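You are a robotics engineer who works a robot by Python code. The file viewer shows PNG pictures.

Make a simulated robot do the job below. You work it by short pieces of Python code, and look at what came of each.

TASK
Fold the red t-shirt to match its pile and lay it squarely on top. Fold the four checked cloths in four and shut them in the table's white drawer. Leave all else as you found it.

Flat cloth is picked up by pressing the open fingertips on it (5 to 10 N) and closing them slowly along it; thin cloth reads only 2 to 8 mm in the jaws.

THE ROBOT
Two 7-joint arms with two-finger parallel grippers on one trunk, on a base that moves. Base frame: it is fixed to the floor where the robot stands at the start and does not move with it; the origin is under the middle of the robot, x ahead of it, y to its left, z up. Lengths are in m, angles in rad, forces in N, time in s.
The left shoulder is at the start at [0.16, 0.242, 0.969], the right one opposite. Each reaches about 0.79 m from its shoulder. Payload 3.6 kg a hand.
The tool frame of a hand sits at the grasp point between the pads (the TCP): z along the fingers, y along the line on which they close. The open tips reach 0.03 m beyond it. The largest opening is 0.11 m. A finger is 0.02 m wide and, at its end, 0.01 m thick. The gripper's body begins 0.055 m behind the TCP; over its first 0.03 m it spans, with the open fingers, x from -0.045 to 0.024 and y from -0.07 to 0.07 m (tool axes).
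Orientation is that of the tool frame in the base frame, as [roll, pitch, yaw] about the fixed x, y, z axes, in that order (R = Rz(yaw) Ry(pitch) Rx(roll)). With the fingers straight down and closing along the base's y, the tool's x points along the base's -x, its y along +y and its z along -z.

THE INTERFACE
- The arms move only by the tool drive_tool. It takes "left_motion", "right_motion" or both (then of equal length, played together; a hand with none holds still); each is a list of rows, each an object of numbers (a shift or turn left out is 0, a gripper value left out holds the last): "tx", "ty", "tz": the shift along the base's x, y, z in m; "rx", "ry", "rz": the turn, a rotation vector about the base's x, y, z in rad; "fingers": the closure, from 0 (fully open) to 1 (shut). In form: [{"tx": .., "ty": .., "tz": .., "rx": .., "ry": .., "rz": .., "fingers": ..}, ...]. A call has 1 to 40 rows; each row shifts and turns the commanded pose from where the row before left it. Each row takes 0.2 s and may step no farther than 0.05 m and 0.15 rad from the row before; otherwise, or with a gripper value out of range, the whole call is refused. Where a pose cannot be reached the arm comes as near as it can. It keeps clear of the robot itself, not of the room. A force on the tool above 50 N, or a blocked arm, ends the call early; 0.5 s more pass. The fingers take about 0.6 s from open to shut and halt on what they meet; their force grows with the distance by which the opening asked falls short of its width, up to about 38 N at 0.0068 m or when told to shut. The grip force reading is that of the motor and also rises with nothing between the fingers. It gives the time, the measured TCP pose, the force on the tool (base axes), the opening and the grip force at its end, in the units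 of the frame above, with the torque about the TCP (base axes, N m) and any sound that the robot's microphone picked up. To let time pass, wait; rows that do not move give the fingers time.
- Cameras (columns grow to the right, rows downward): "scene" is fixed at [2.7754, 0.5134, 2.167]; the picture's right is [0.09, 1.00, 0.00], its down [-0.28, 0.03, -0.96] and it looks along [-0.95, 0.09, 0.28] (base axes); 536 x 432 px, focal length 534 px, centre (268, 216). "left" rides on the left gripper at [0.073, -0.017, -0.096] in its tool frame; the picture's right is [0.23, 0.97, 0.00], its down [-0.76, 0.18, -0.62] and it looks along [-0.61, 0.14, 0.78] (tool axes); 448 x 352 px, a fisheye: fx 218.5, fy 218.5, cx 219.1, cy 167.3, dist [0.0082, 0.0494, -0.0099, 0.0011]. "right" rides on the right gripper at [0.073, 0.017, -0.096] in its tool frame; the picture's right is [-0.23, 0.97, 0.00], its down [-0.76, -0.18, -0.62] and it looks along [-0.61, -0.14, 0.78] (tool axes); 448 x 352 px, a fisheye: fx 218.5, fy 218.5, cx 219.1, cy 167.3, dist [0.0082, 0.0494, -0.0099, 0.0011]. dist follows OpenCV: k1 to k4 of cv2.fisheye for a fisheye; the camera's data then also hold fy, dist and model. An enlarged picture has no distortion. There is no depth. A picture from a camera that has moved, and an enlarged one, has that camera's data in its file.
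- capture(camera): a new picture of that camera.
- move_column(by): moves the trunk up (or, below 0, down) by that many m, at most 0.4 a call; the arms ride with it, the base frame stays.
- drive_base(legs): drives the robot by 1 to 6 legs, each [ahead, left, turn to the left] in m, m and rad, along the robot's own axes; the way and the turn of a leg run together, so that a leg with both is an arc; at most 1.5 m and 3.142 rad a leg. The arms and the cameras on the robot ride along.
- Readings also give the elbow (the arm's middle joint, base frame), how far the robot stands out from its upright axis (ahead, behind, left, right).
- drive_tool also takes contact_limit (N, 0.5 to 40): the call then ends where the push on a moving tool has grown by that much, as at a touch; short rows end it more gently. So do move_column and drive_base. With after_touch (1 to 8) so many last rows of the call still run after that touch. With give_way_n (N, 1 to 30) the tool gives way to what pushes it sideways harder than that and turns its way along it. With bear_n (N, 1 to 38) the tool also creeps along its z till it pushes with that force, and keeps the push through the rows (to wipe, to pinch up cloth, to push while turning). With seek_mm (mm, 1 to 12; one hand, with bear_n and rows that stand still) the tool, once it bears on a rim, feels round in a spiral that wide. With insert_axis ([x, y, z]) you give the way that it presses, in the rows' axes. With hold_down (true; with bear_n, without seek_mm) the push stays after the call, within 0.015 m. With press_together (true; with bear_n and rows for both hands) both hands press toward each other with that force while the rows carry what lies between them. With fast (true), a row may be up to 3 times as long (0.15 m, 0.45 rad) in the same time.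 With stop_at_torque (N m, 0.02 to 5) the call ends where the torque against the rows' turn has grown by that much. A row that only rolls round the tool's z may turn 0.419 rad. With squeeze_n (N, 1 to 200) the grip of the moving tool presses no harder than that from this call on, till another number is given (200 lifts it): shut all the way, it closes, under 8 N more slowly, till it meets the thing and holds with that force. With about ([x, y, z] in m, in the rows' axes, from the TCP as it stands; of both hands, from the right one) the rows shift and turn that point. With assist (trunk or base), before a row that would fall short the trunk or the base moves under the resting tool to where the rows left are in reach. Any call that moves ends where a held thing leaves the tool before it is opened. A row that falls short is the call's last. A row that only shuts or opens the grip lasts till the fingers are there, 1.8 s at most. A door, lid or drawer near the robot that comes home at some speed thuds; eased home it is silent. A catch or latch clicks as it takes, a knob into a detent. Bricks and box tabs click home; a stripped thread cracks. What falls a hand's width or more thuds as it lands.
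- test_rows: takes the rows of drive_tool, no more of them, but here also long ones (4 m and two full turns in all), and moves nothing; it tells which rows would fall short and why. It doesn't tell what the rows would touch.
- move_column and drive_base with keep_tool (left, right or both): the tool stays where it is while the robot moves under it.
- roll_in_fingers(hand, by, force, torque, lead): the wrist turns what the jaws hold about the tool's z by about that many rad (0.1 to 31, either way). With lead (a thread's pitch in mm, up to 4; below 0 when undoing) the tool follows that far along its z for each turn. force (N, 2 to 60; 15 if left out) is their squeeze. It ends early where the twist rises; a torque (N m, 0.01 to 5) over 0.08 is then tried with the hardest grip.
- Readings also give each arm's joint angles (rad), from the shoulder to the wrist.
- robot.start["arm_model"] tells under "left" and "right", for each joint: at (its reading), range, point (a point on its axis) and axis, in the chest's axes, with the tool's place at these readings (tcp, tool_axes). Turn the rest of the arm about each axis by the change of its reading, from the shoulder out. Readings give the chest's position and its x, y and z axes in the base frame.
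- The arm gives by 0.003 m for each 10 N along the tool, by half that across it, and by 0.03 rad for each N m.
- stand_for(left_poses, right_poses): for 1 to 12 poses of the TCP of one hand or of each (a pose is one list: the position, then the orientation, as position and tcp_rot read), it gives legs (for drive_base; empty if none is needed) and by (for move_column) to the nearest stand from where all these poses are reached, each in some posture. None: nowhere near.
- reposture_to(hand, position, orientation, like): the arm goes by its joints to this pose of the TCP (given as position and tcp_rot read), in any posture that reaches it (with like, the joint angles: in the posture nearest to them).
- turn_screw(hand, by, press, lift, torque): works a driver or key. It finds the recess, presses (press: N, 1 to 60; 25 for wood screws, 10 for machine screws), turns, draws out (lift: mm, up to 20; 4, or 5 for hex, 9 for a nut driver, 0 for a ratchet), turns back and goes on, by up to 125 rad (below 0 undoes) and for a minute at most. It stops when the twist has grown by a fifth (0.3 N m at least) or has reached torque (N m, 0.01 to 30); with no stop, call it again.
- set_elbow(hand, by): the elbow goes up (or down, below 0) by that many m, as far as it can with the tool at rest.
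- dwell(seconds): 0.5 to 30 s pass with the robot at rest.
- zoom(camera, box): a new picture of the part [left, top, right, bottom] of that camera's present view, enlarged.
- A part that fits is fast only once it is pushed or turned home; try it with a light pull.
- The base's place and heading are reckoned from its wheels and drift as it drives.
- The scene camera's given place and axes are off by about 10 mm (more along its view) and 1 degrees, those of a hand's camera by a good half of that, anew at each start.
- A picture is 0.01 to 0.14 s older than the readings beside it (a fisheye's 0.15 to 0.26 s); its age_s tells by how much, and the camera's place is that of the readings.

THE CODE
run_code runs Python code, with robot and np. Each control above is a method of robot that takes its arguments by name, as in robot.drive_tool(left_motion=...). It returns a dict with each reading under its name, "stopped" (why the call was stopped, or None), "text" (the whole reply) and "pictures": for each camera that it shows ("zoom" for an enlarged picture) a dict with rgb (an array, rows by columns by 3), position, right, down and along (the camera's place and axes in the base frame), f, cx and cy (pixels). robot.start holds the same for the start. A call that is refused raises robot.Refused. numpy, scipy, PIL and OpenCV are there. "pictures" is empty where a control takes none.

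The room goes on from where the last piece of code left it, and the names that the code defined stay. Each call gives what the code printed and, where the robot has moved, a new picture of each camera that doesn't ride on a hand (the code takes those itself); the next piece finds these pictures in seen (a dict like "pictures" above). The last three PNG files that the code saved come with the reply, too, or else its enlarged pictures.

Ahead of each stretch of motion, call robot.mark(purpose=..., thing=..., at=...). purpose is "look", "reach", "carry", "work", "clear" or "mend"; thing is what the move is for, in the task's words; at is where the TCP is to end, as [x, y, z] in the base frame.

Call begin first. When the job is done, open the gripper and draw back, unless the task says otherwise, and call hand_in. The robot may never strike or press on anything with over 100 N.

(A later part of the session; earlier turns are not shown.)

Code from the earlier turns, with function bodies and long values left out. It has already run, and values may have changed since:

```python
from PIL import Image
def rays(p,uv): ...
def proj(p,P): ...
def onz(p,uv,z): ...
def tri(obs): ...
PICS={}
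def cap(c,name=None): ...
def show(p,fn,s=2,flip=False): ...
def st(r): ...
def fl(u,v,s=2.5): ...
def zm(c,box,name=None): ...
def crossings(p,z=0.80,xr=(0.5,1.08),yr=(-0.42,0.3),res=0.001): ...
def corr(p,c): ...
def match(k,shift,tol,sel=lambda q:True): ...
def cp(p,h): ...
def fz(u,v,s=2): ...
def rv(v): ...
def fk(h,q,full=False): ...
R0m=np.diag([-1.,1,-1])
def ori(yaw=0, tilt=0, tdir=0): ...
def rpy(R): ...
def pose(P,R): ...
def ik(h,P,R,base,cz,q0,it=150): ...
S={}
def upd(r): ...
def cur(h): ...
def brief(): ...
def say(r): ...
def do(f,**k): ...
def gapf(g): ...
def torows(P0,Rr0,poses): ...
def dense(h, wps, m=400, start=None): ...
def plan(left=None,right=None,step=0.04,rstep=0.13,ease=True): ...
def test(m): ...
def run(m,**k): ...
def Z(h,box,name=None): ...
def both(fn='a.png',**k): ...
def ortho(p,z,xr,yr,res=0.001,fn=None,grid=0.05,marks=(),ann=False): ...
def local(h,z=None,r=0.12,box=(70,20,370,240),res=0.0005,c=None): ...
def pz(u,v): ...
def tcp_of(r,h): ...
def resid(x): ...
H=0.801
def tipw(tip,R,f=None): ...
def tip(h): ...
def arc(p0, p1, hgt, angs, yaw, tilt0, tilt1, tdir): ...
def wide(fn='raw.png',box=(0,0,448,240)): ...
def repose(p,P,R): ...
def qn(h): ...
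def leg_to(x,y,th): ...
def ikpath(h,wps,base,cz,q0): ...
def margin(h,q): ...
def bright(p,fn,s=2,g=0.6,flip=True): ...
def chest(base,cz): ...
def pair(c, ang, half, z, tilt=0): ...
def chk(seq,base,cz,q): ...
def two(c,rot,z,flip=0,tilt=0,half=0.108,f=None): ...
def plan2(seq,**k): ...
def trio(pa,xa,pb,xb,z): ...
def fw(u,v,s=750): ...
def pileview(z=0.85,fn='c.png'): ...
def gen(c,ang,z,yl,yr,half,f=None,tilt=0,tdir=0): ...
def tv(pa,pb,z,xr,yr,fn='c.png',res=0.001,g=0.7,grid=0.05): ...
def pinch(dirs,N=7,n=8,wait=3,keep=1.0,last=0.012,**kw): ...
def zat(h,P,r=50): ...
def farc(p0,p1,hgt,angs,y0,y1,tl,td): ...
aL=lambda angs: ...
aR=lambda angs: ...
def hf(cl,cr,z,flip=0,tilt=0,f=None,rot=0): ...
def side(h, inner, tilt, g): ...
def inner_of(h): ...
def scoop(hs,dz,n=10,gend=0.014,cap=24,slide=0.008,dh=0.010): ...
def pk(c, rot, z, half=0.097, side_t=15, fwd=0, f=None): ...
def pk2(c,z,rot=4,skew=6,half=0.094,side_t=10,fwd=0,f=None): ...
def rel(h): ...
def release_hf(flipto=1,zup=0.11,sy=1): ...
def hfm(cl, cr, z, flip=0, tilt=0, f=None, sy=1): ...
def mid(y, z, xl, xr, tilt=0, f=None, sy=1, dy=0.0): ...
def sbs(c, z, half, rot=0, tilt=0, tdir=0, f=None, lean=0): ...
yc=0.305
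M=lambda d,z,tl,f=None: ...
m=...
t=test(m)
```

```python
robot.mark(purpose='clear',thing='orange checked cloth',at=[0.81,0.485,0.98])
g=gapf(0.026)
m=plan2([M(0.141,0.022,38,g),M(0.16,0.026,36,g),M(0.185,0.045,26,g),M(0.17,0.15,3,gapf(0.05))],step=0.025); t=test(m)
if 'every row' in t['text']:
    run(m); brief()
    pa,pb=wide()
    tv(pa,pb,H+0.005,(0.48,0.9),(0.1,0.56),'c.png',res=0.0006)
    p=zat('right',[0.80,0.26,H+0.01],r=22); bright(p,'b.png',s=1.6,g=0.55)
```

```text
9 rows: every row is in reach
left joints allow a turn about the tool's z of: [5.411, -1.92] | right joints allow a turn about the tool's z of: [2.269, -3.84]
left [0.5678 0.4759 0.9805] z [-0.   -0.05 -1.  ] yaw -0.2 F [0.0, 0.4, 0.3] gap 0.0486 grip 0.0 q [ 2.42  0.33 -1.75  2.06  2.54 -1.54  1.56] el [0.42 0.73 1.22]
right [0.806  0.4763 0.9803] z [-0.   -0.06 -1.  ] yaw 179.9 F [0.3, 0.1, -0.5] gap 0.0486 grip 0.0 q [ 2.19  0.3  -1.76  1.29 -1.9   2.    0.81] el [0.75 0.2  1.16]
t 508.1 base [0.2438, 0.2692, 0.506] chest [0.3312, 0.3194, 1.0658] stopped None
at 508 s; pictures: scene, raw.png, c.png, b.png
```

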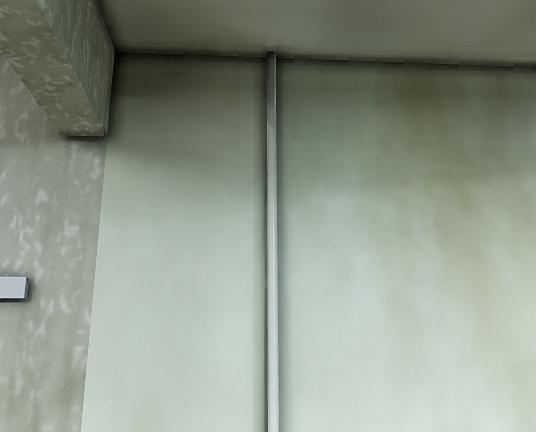

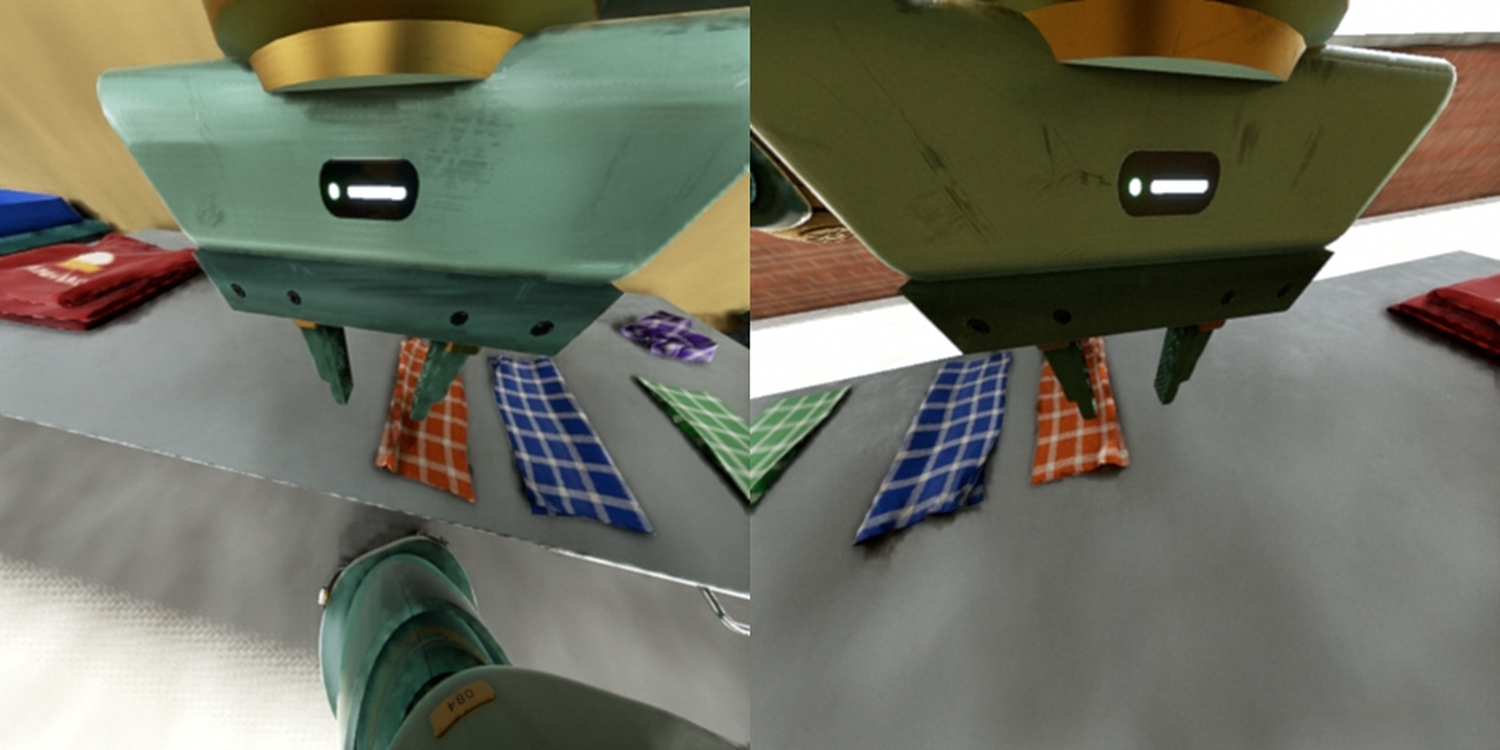

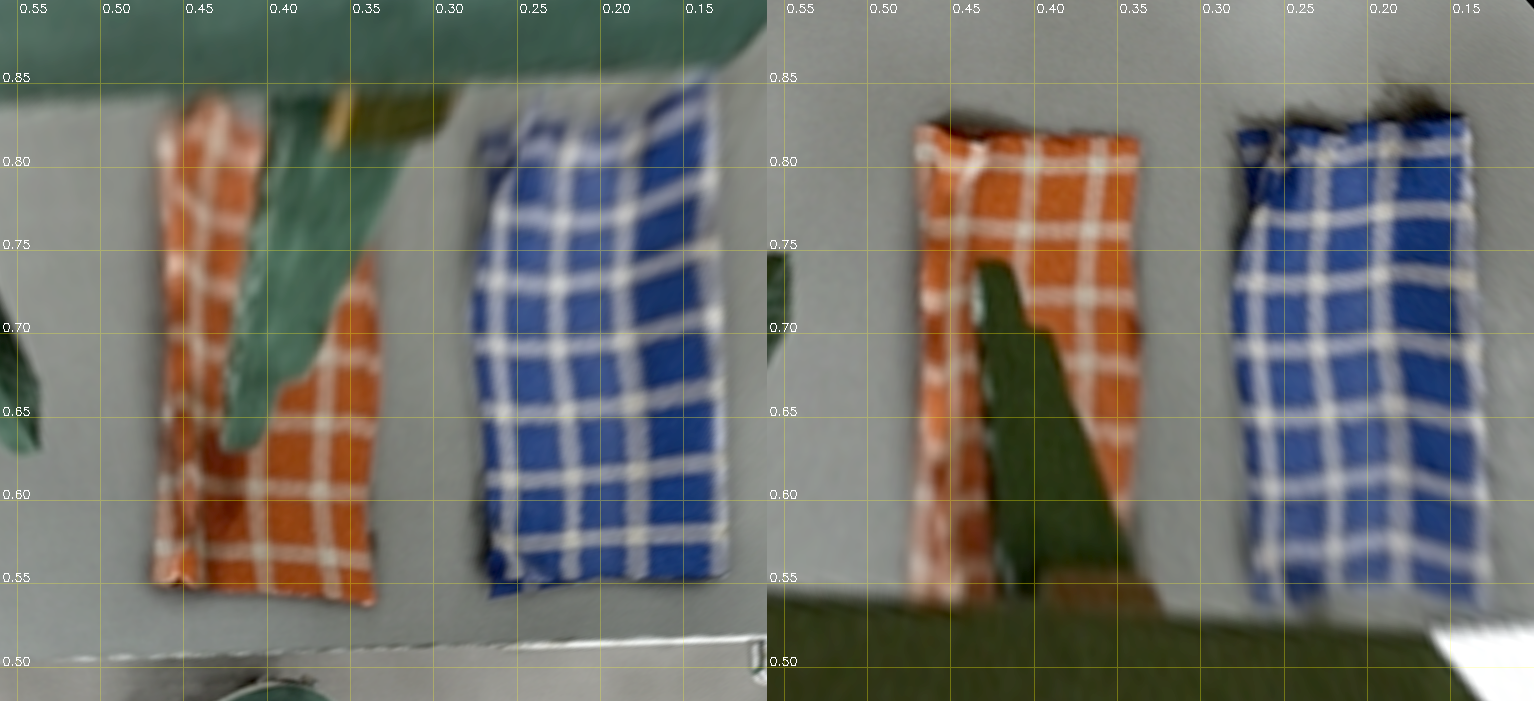

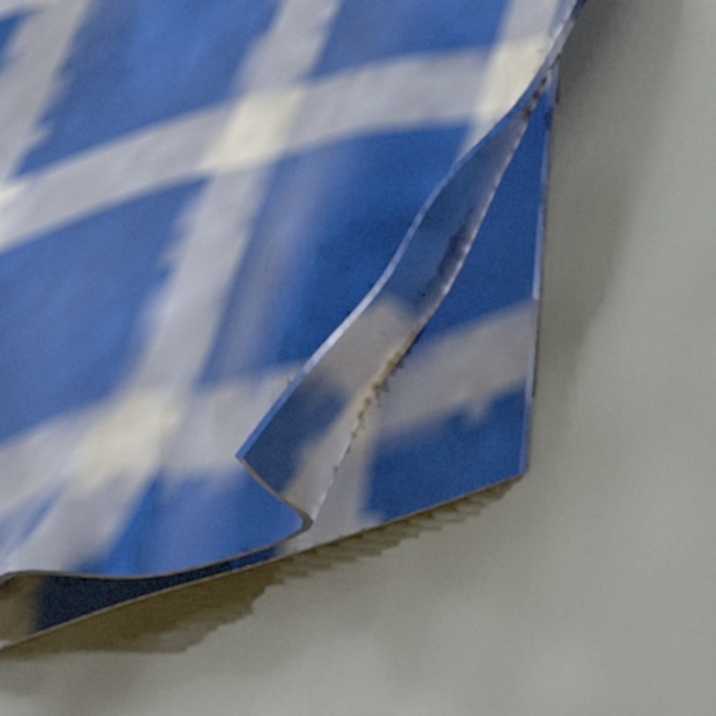

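```python
p=zat('left',[0.83,1.2,0.85],r=42); bright(p,'a.png',s=2,g=0.7)
p=zat('left',[1.03,-0.19,H+0.02],r=30); bright(p,'b.png',s=2,g=0.7)
a=ortho(cp(PICS['purple1'],'right'),H+0.015,(0.85,1.25),(-0.42,-0.05),0.0005,None,0.05,ann=True); Image.fromarray((255*(a/255.)**0.7).astype(np.uint8)).save('c.png')
```

```text
at 508 s; pictures: a.png, b.png, c.png
```

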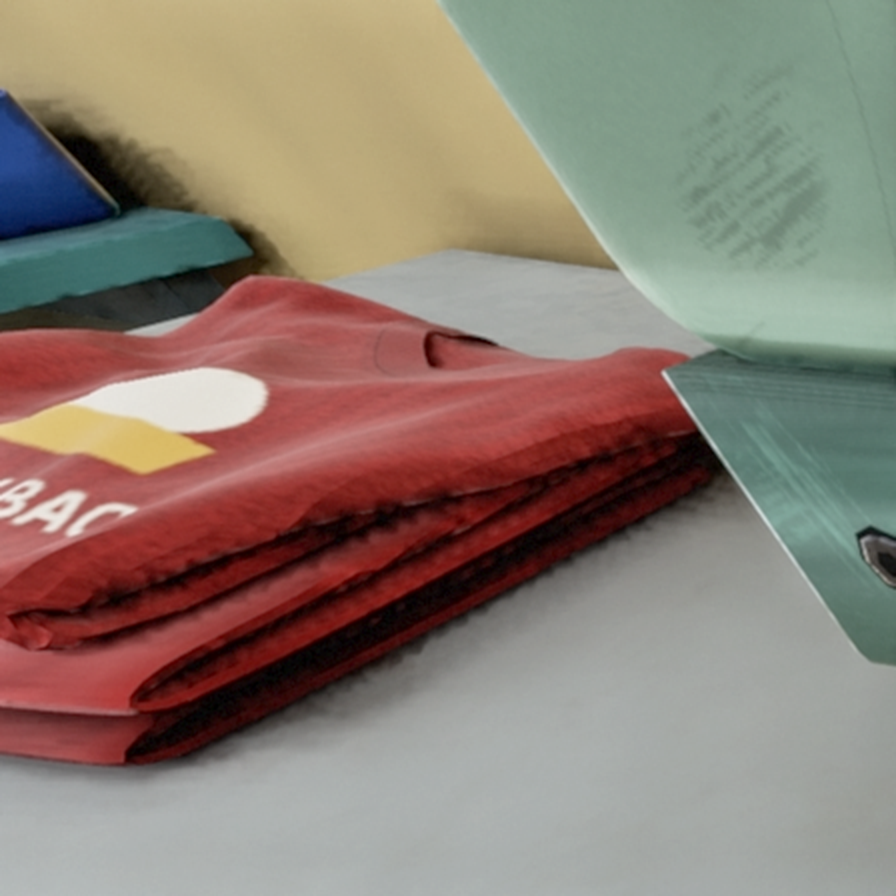

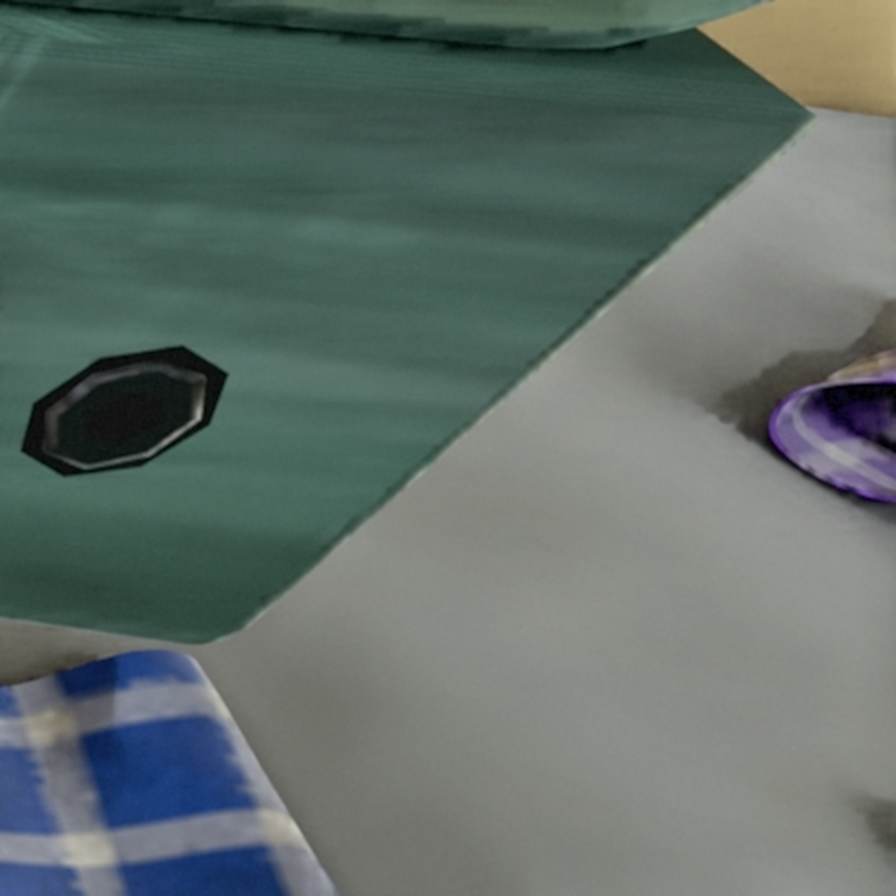

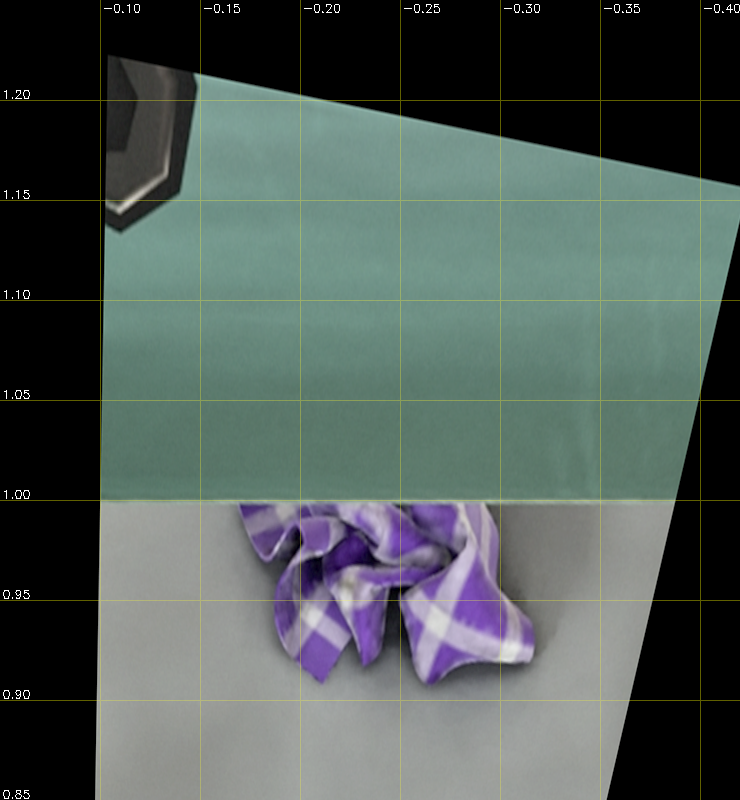

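```python
robot.mark(purpose='reach',thing='purple checked cloth, a free corner',at=[0.955,-0.15,0.84])
do('drive_base',legs=[leg_to(0.28,-0.10,0.0)])
m=plan(left=[tipw([0.86,0.02,H+0.15],ori(-60,10,-40),gapf(0.05))],right=[tipw([0.965,-0.19,H+0.13],ori(180,6,0),gapf(0.05))]); t=test(m)
if 'every row' in t['text']:
    run(m); brief()
    pa,pb=wide()
    p=zat('right',[1.01,-0.185,H+0.015],r=85); pP=p; bright(p,'b.png',s=2.4,g=0.65)
    a=ortho(p,H+0.012,(0.9,1.16),(-0.31,-0.06),0.0003,None,0.02,ann=True); Image.fromarray((255*(a/255.)**0.65).astype(np.uint8)).save('c.png')
```

```text
7 rows: every row is in reach
left joints allow a turn about the tool's z of: [4.189, -2.967] | right joints allow a turn about the tool's z of: [2.967, -3.142]
left [0.8562 0.0229 0.9801] z [ 0.13 -0.11 -0.98] yaw -59.8 F [0.5, 0.1, 0.3] gap 0.0486 grip 0.0 q [ 2.14  0.55 -1.63  1.63  2.31 -1.79  0.6 ] el [0.67 0.29 1.14]
right [ 0.962  -0.1896  0.9607] z [ 0.11 -0.   -0.99] yaw 179.9 F [0.7, -0.2, -0.6] gap 0.0486 grip 0.0 q [ 2.11  0.13 -1.81  0.84 -1.89  1.83  0.11] el [ 0.7  -0.35  1.14]
t 513.4 base [0.2787, -0.0883, -0.008] chest [0.38, -0.0928, 1.066] stopped None
at 513 s; pictures: scene, raw.png, b.png, c.png
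```

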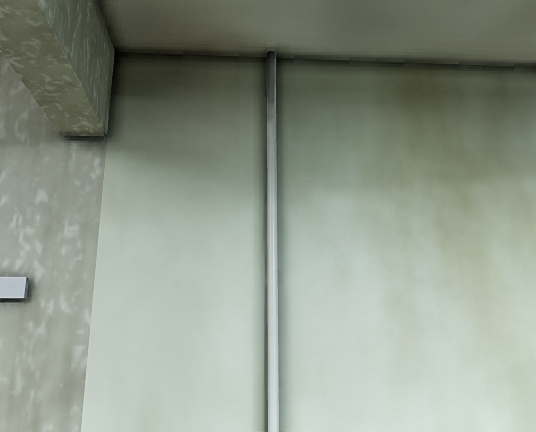

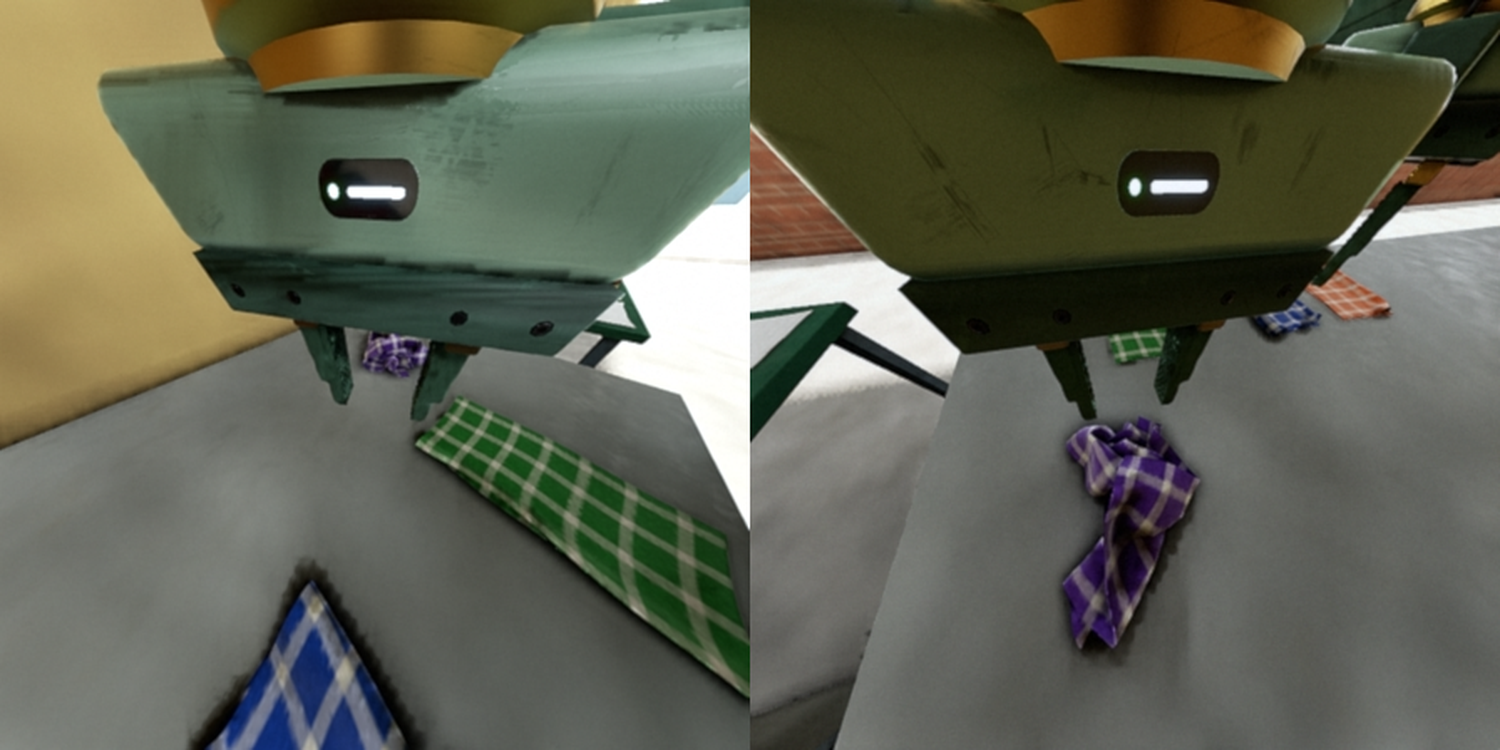

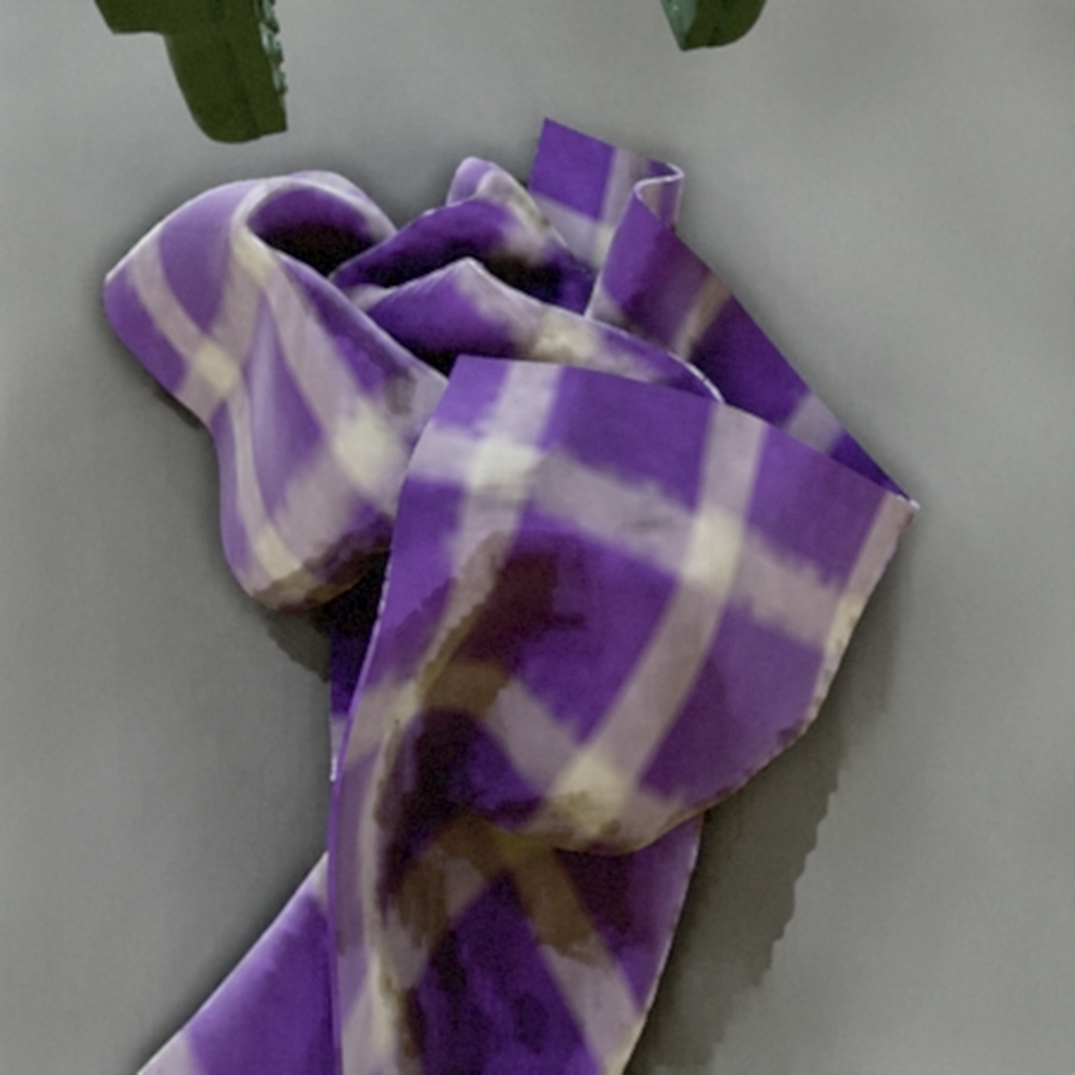

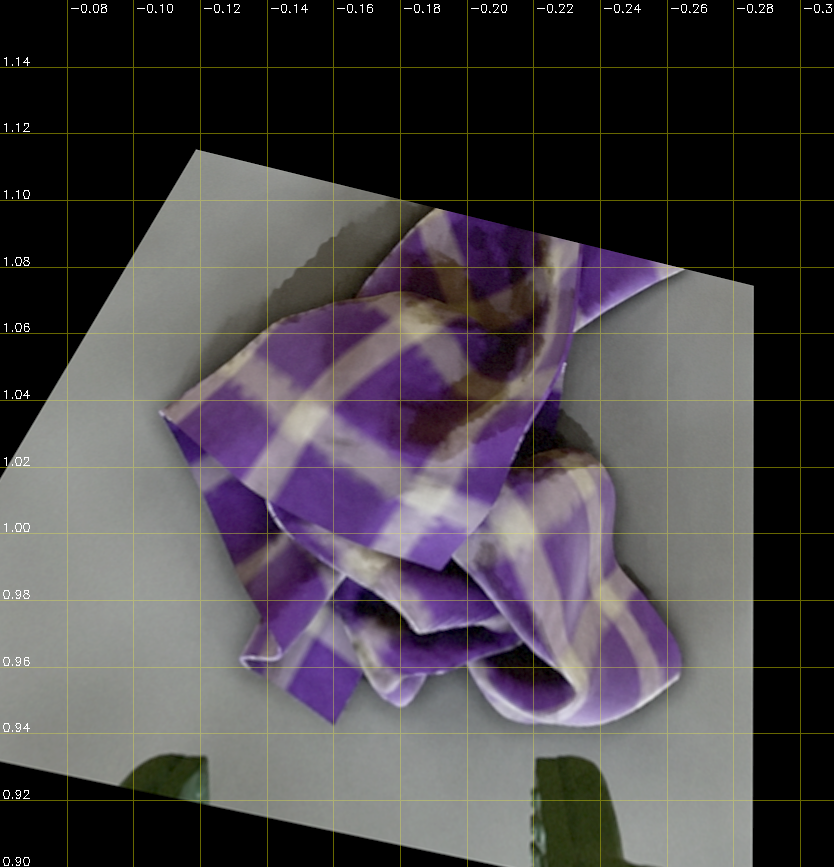

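```python
pL=zat('left',[1.0,-0.18,H+0.02],r=28); bright(pL,'a.png',s=2.4,g=0.65)
a=ortho(pL,H+0.012,(0.9,1.16),(-0.31,-0.06),0.0003,None,0.02,ann=True); Image.fromarray((255*(a/255.)**0.65).astype(np.uint8)).save('c.png')
print(pL['position'],pP['position'])
```

```text
[0.79799851 0.08844323 1.0596348 ] [ 1.02102236 -0.21070131  1.06022519]
at 513 s; pictures: a.png, c.png
```

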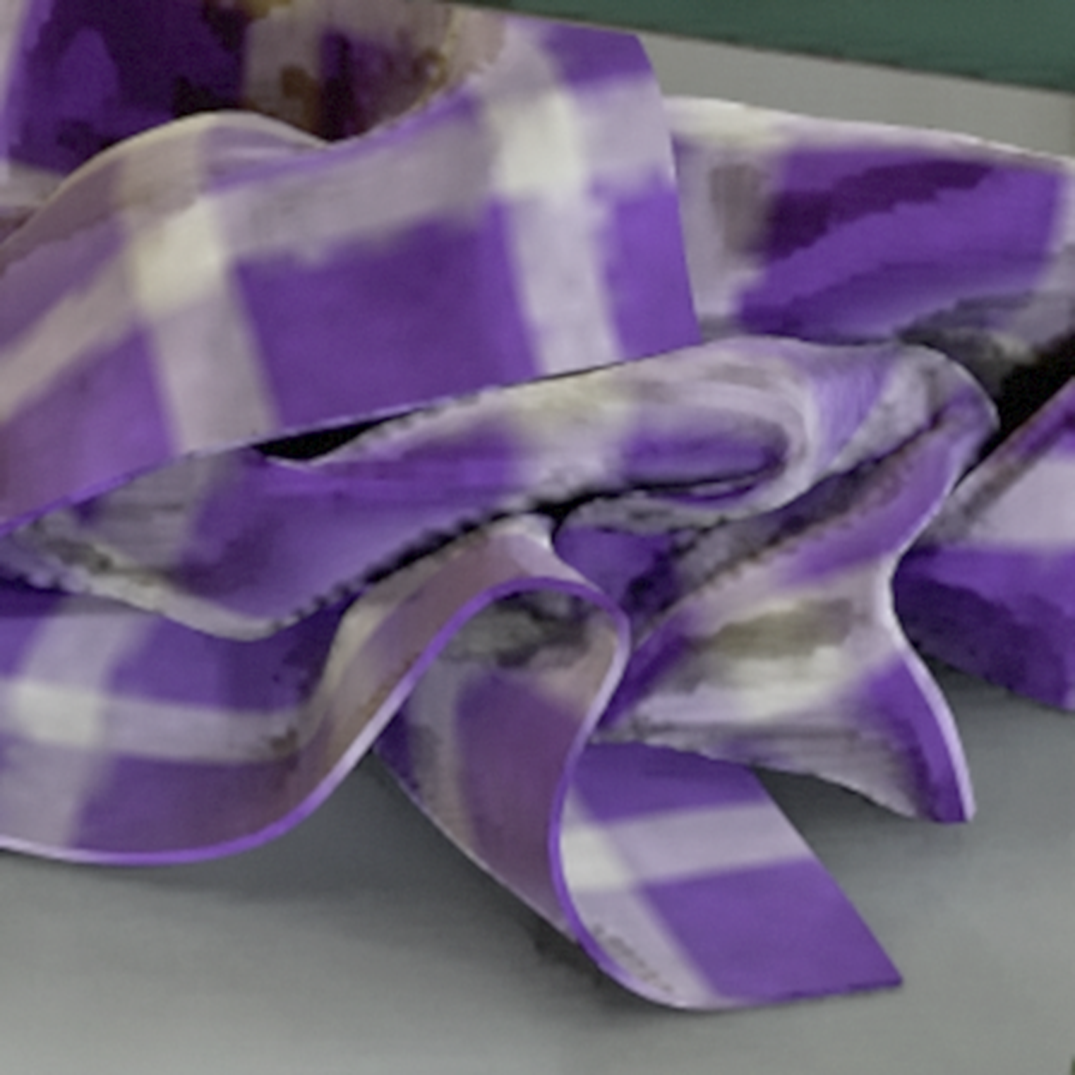

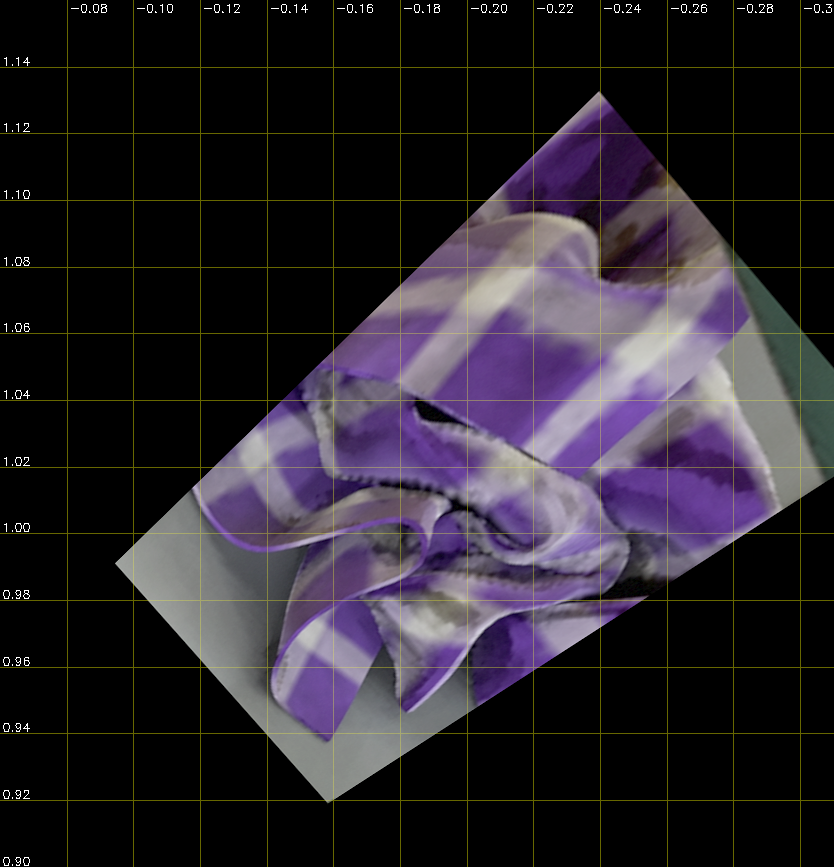

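```python
Rr=ori(100)
m=plan(right=[tipw([0.942,-0.16,H+0.07],Rr,gapf(0.003)),tipw([0.947,-0.157,H+0.03],Rr,gapf(0.003))]); t=test(m)
if 'every row' in t['text']:
    run(m); brief()
    a,p=local('right',z=H+0.003,r=0.07,res=0.0003); Image.fromarray((255*(a/255.)**0.7).astype(np.uint8)).save('a.png')
    bright(p,'b.png',s=1.8,g=0.7)
```

```text
13 rows: every row is in reach
right joints allow a turn about the tool's z of: [1.571, -4.538]
left [0.8562 0.023  0.9803] z [ 0.13 -0.11 -0.98] yaw -59.8 F [0.5, 0.3, 0.3] gap 0.0486 grip 0.1 q [ 2.14  0.55 -1.63  1.63  2.31 -1.79  0.6 ] el [0.67 0.29 1.14]
right [ 0.9473 -0.1567  0.8612] z [-0.  0. -1.] yaw 100.1 F [0.4, -0.7, -0.2] gap 0.0022 grip 0.0 q [ 1.9   0.04 -1.74  0.76 -1.98  1.8   1.54] el [ 0.71 -0.32  1.07]
t 516.5 base [0.2787, -0.0883, -0.008] chest [0.38, -0.0928, 1.066] stopped None
at 516 s; pictures: scene, a.png, b.png
```

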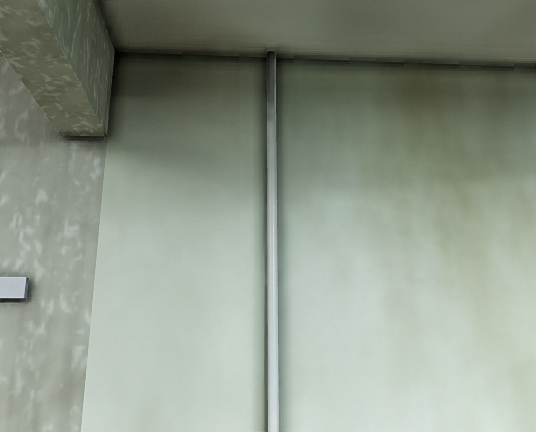

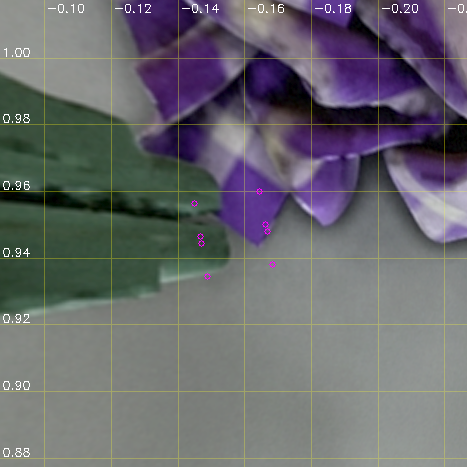

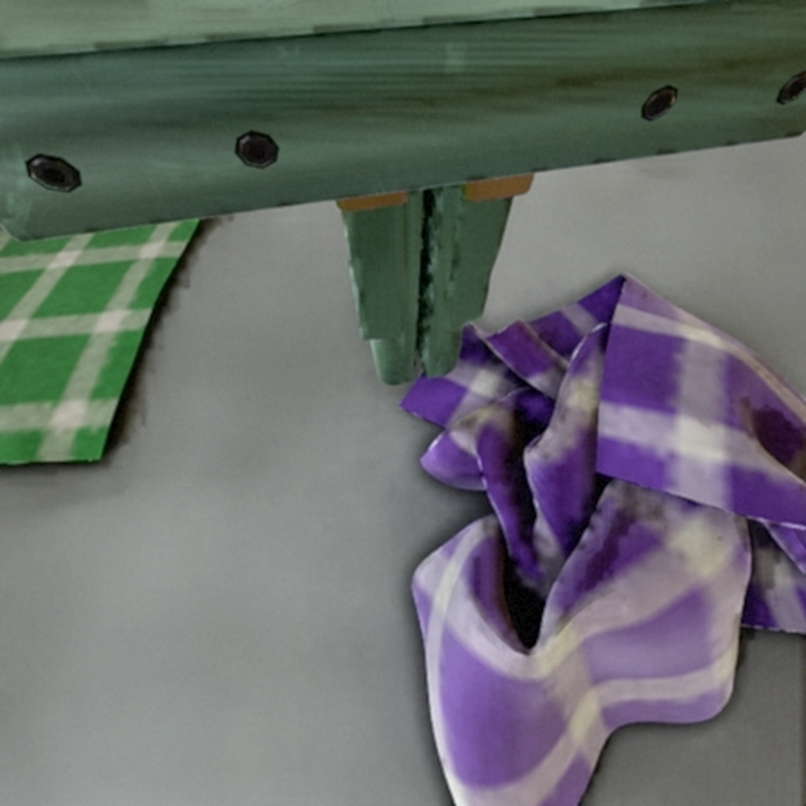

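```python
run(plan(right=[tipw([0.953,-0.160,H+0.007],Rr)],step=0.02))
do('drive_tool',right_motion=[{},{},{}]+[{'tx':-0.014,'ty':-0.001}]*5,bear_n=4)
brief()
a,p=local('right',z=H+0.003,r=0.11,res=0.0003,c=[0.93,-0.16],box=(0,0,448,240)); Image.fromarray((255*(a/255.)**0.7).astype(np.uint8)).save('a.png')
pL=zat('left',[0.95,-0.17,H+0.02],r=40); bright(pL,'b.png',s=2,g=0.65)
```

```text
right joints allow a turn about the tool's z of: [1.571, -4.538]
right joints allow a turn about the tool's z of: [1.222, -4.887]
left [0.8561 0.0233 0.9801] z [ 0.13 -0.11 -0.98] yaw -59.8 F [0.5, 0.2, 0.3] gap 0.0486 grip 0.0 q [ 2.14  0.55 -1.63  1.63  2.31 -1.79  0.6 ] el [0.67 0.29 1.14]
right [ 0.8836 -0.1645  0.8362] z [ 0.01  0.   -1.  ] yaw 100.1 F [1.7, -0.2, 4.4] gap 0.0022 grip 0.6 q [ 1.87  0.26 -1.72  1.28 -2.04  1.72  1.87] el [ 0.7  -0.39  1.06]
t 519.5 base [0.2787, -0.0883, -0.008] chest [0.3798, -0.0926, 1.066] stopped None
at 520 s; pictures: scene, a.png, b.png
```

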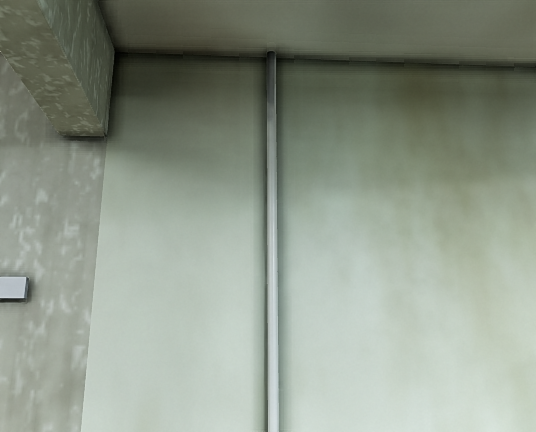

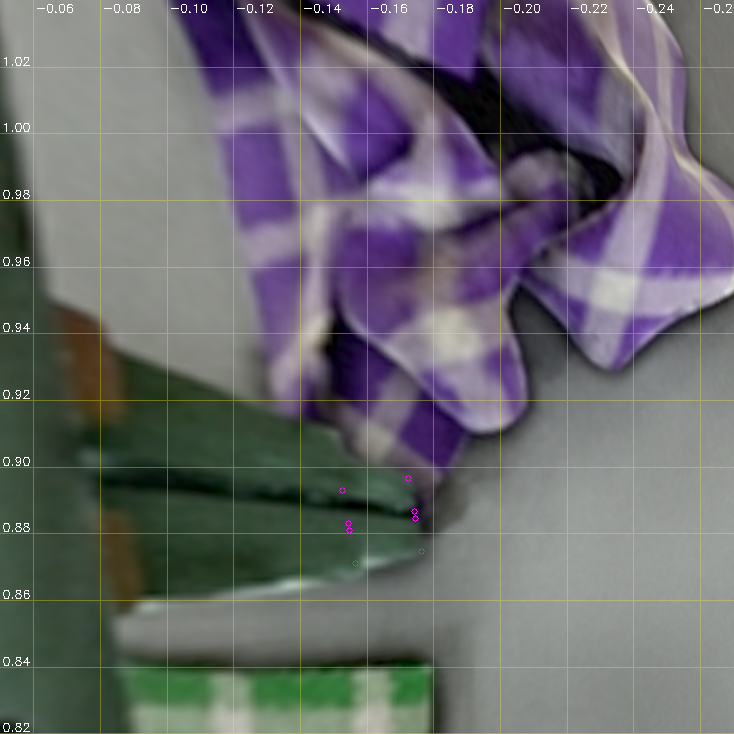

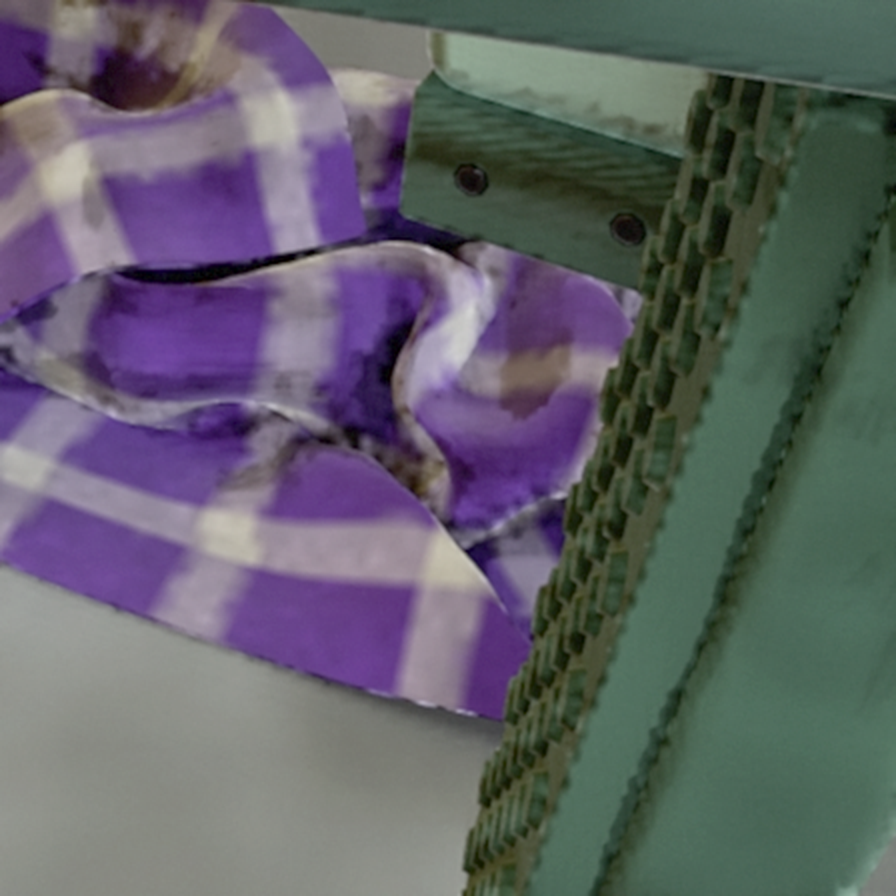

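```python
Rr=ori(103); u=np.array([np.cos(np.radians(13)),np.sin(np.radians(13)),0]); o=np.array([0.888,-0.165,0])
m=plan(right=[tipw([0.886,-0.165,H+0.0115],Rr,gapf(0.003)),tipw(o+u*0.013+[0,0,H+0.0115],Rr,gapf(0.026)),tipw(o+u*0.026+[0,0,H+0.0105],Rr,gapf(0.052))],step=0.012)
run(m); brief()
a,p=local('right',z=H+0.003,r=0.09,res=0.0003,c=[0.93,-0.16],box=(0,0,448,240)); Image.fromarray((255*(a/255.)**0.7).astype(np.uint8)).save('a.png')
p=zat('right',tip('right'),r=70); bright(p,'b.png',s=2,g=0.65)
```

```text
right joints allow a turn about the tool's z of: [1.396, -4.712]
left [0.8562 0.023  0.9803] z [ 0.13 -0.11 -0.98] yaw -59.8 F [0.6, 0.1, 0.4] gap 0.0486 grip 0.1 q [ 2.14  0.55 -1.63  1.63  2.31 -1.79  0.6 ] el [0.67 0.29 1.14]
right [ 0.9113 -0.16    0.8394] z [-0. -0. -1.] yaw 103.0 F [0.5, 0.1, -0.4] gap 0.0522 grip 0.1 q [ 1.88  0.18 -1.73  1.08 -2.01  1.74  1.7 ] el [ 0.71 -0.36  1.06]
t 520.8 base [0.2787, -0.0883, -0.008] chest [0.38, -0.0928, 1.066] stopped None
at 521 s; pictures: scene, a.png, b.png
```

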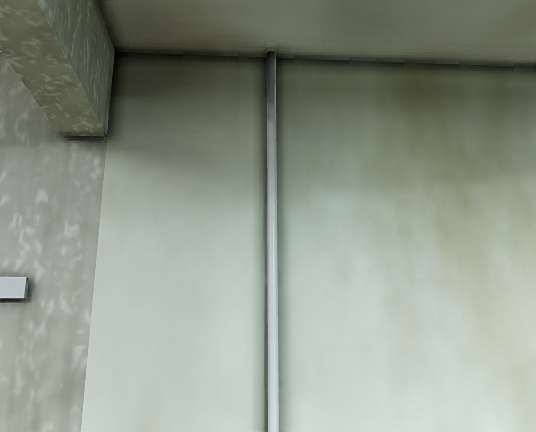

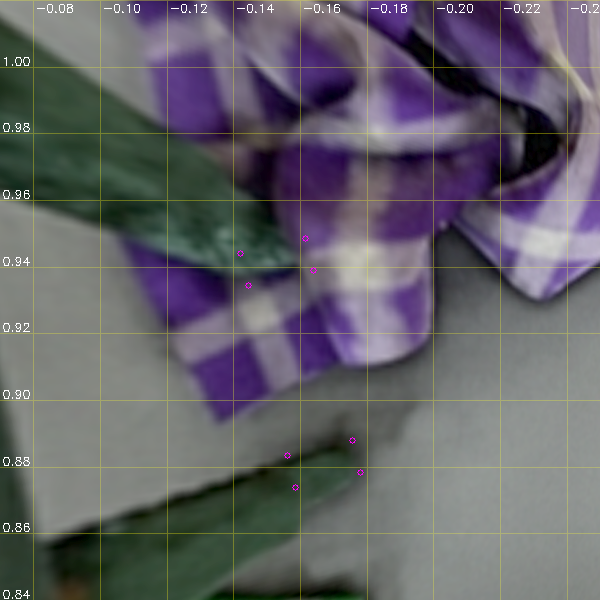

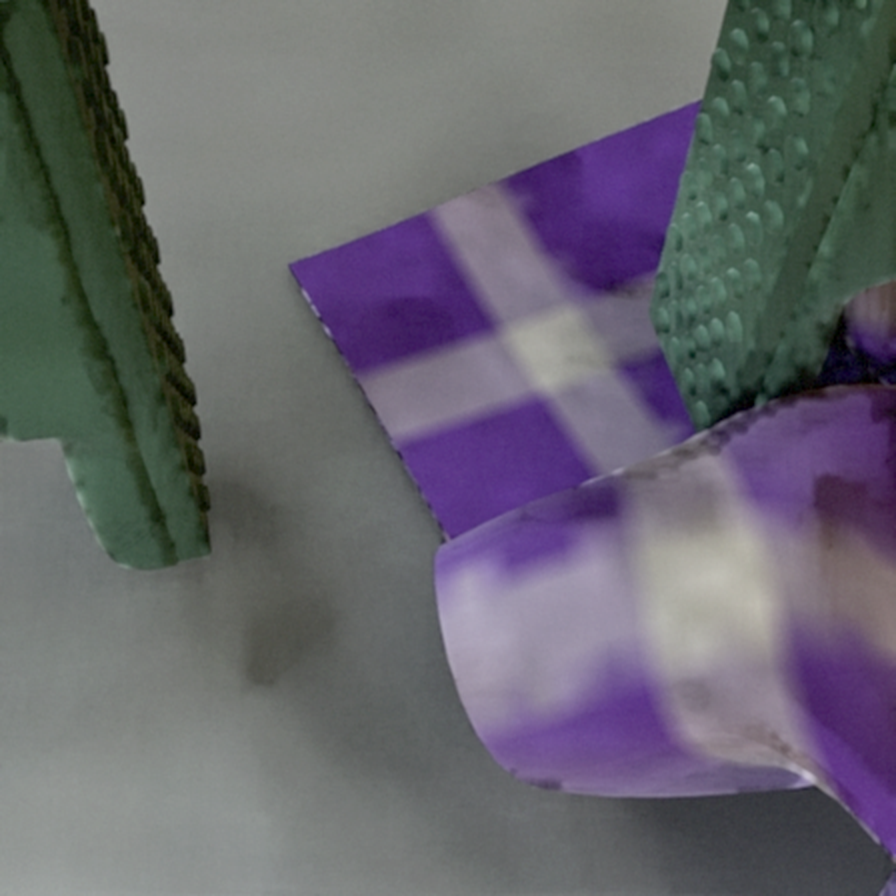

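```python
pa,pb=both('a.png',r=0.16,res=0.0005)
print(cur('left'),cur('right'))
```

```text
(array([0.8562, 0.023 , 0.9803]), array([[-0.4886743 ,  0.86235194,  0.13246347],
       [ 0.85705408,  0.50288827, -0.11207896],
       [-0.16326583,  0.05875825, -0.98483082]])) (array([ 0.9113, -0.16  ,  0.8394]), array([[ 2.24857050e-01, -9.74390527e-01, -1.55186788e-03],
       [-9.74391763e-01, -2.24856765e-01, -3.58119236e-04],
       [ 1.08420217e-19,  1.59265292e-03, -9.99998732e-01]]))
at 521 s; pictures: a.png, raw.png
```

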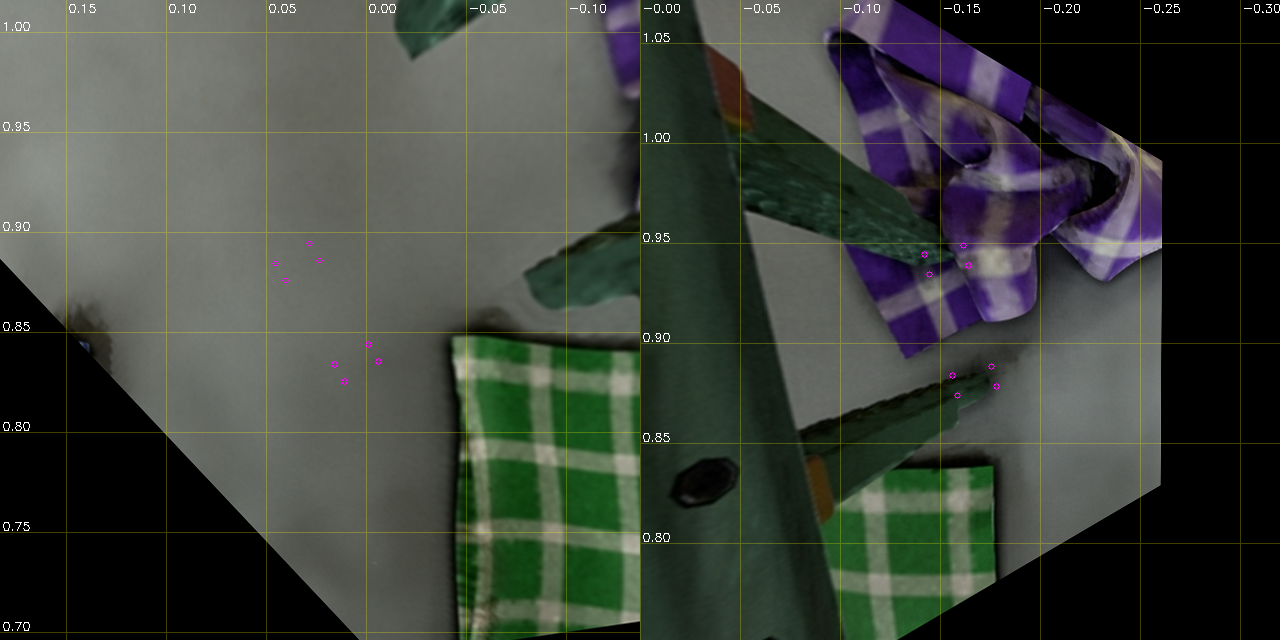

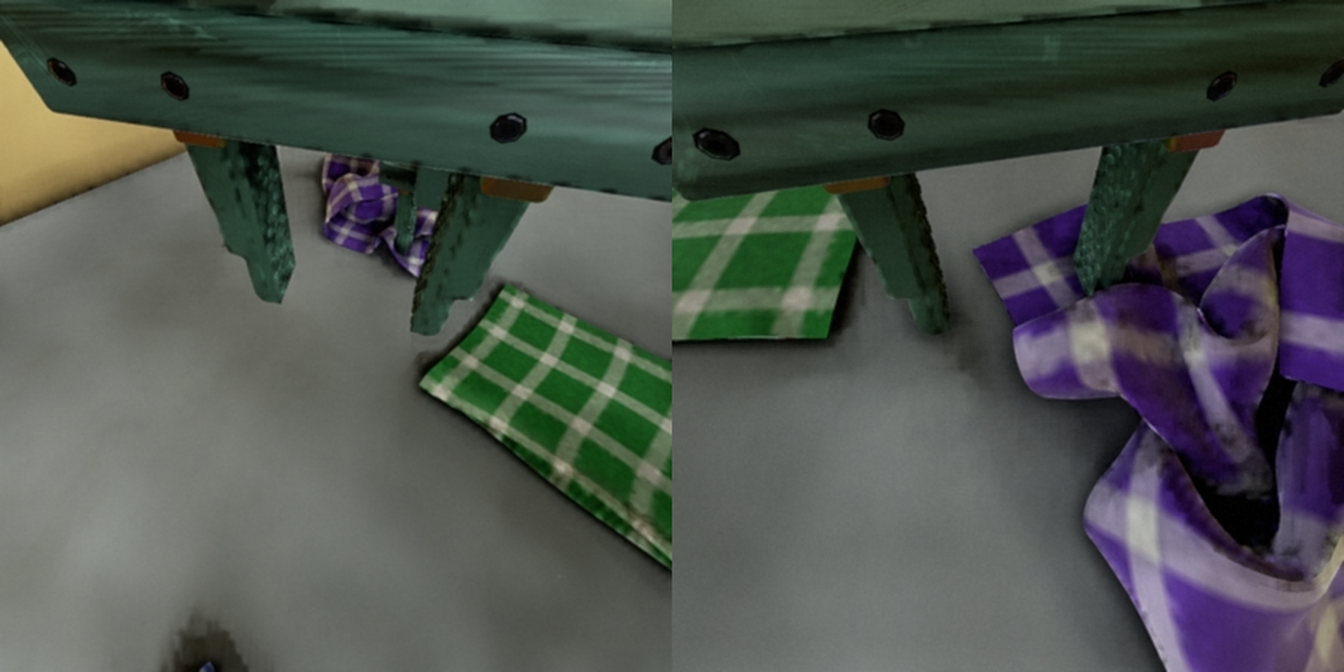

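```python
robot.mark(purpose='reach',thing='purple checked cloth, a free corner',at=[0.933,-0.134,H+0.036])
R_=ori(102)
m=plan(right=[tipw([0.914,-0.152,H+0.02],R_,gapf(0.055)),tipw([0.932,-0.135,H+0.02],R_,gapf(0.055)),tipw([0.932,-0.134,H+0.007],R_,gapf(0.055))],step=0.015)
t=test(m)
if 'every row' in t['text']: run(m)
pa,pb=both('a.png',r=0.1,res=0.0003)
```

```text
5 rows: every row is in reach
right joints allow a turn about the tool's z of: [1.396, -4.538]
at 522 s; pictures: scene, a.png, raw.png
```

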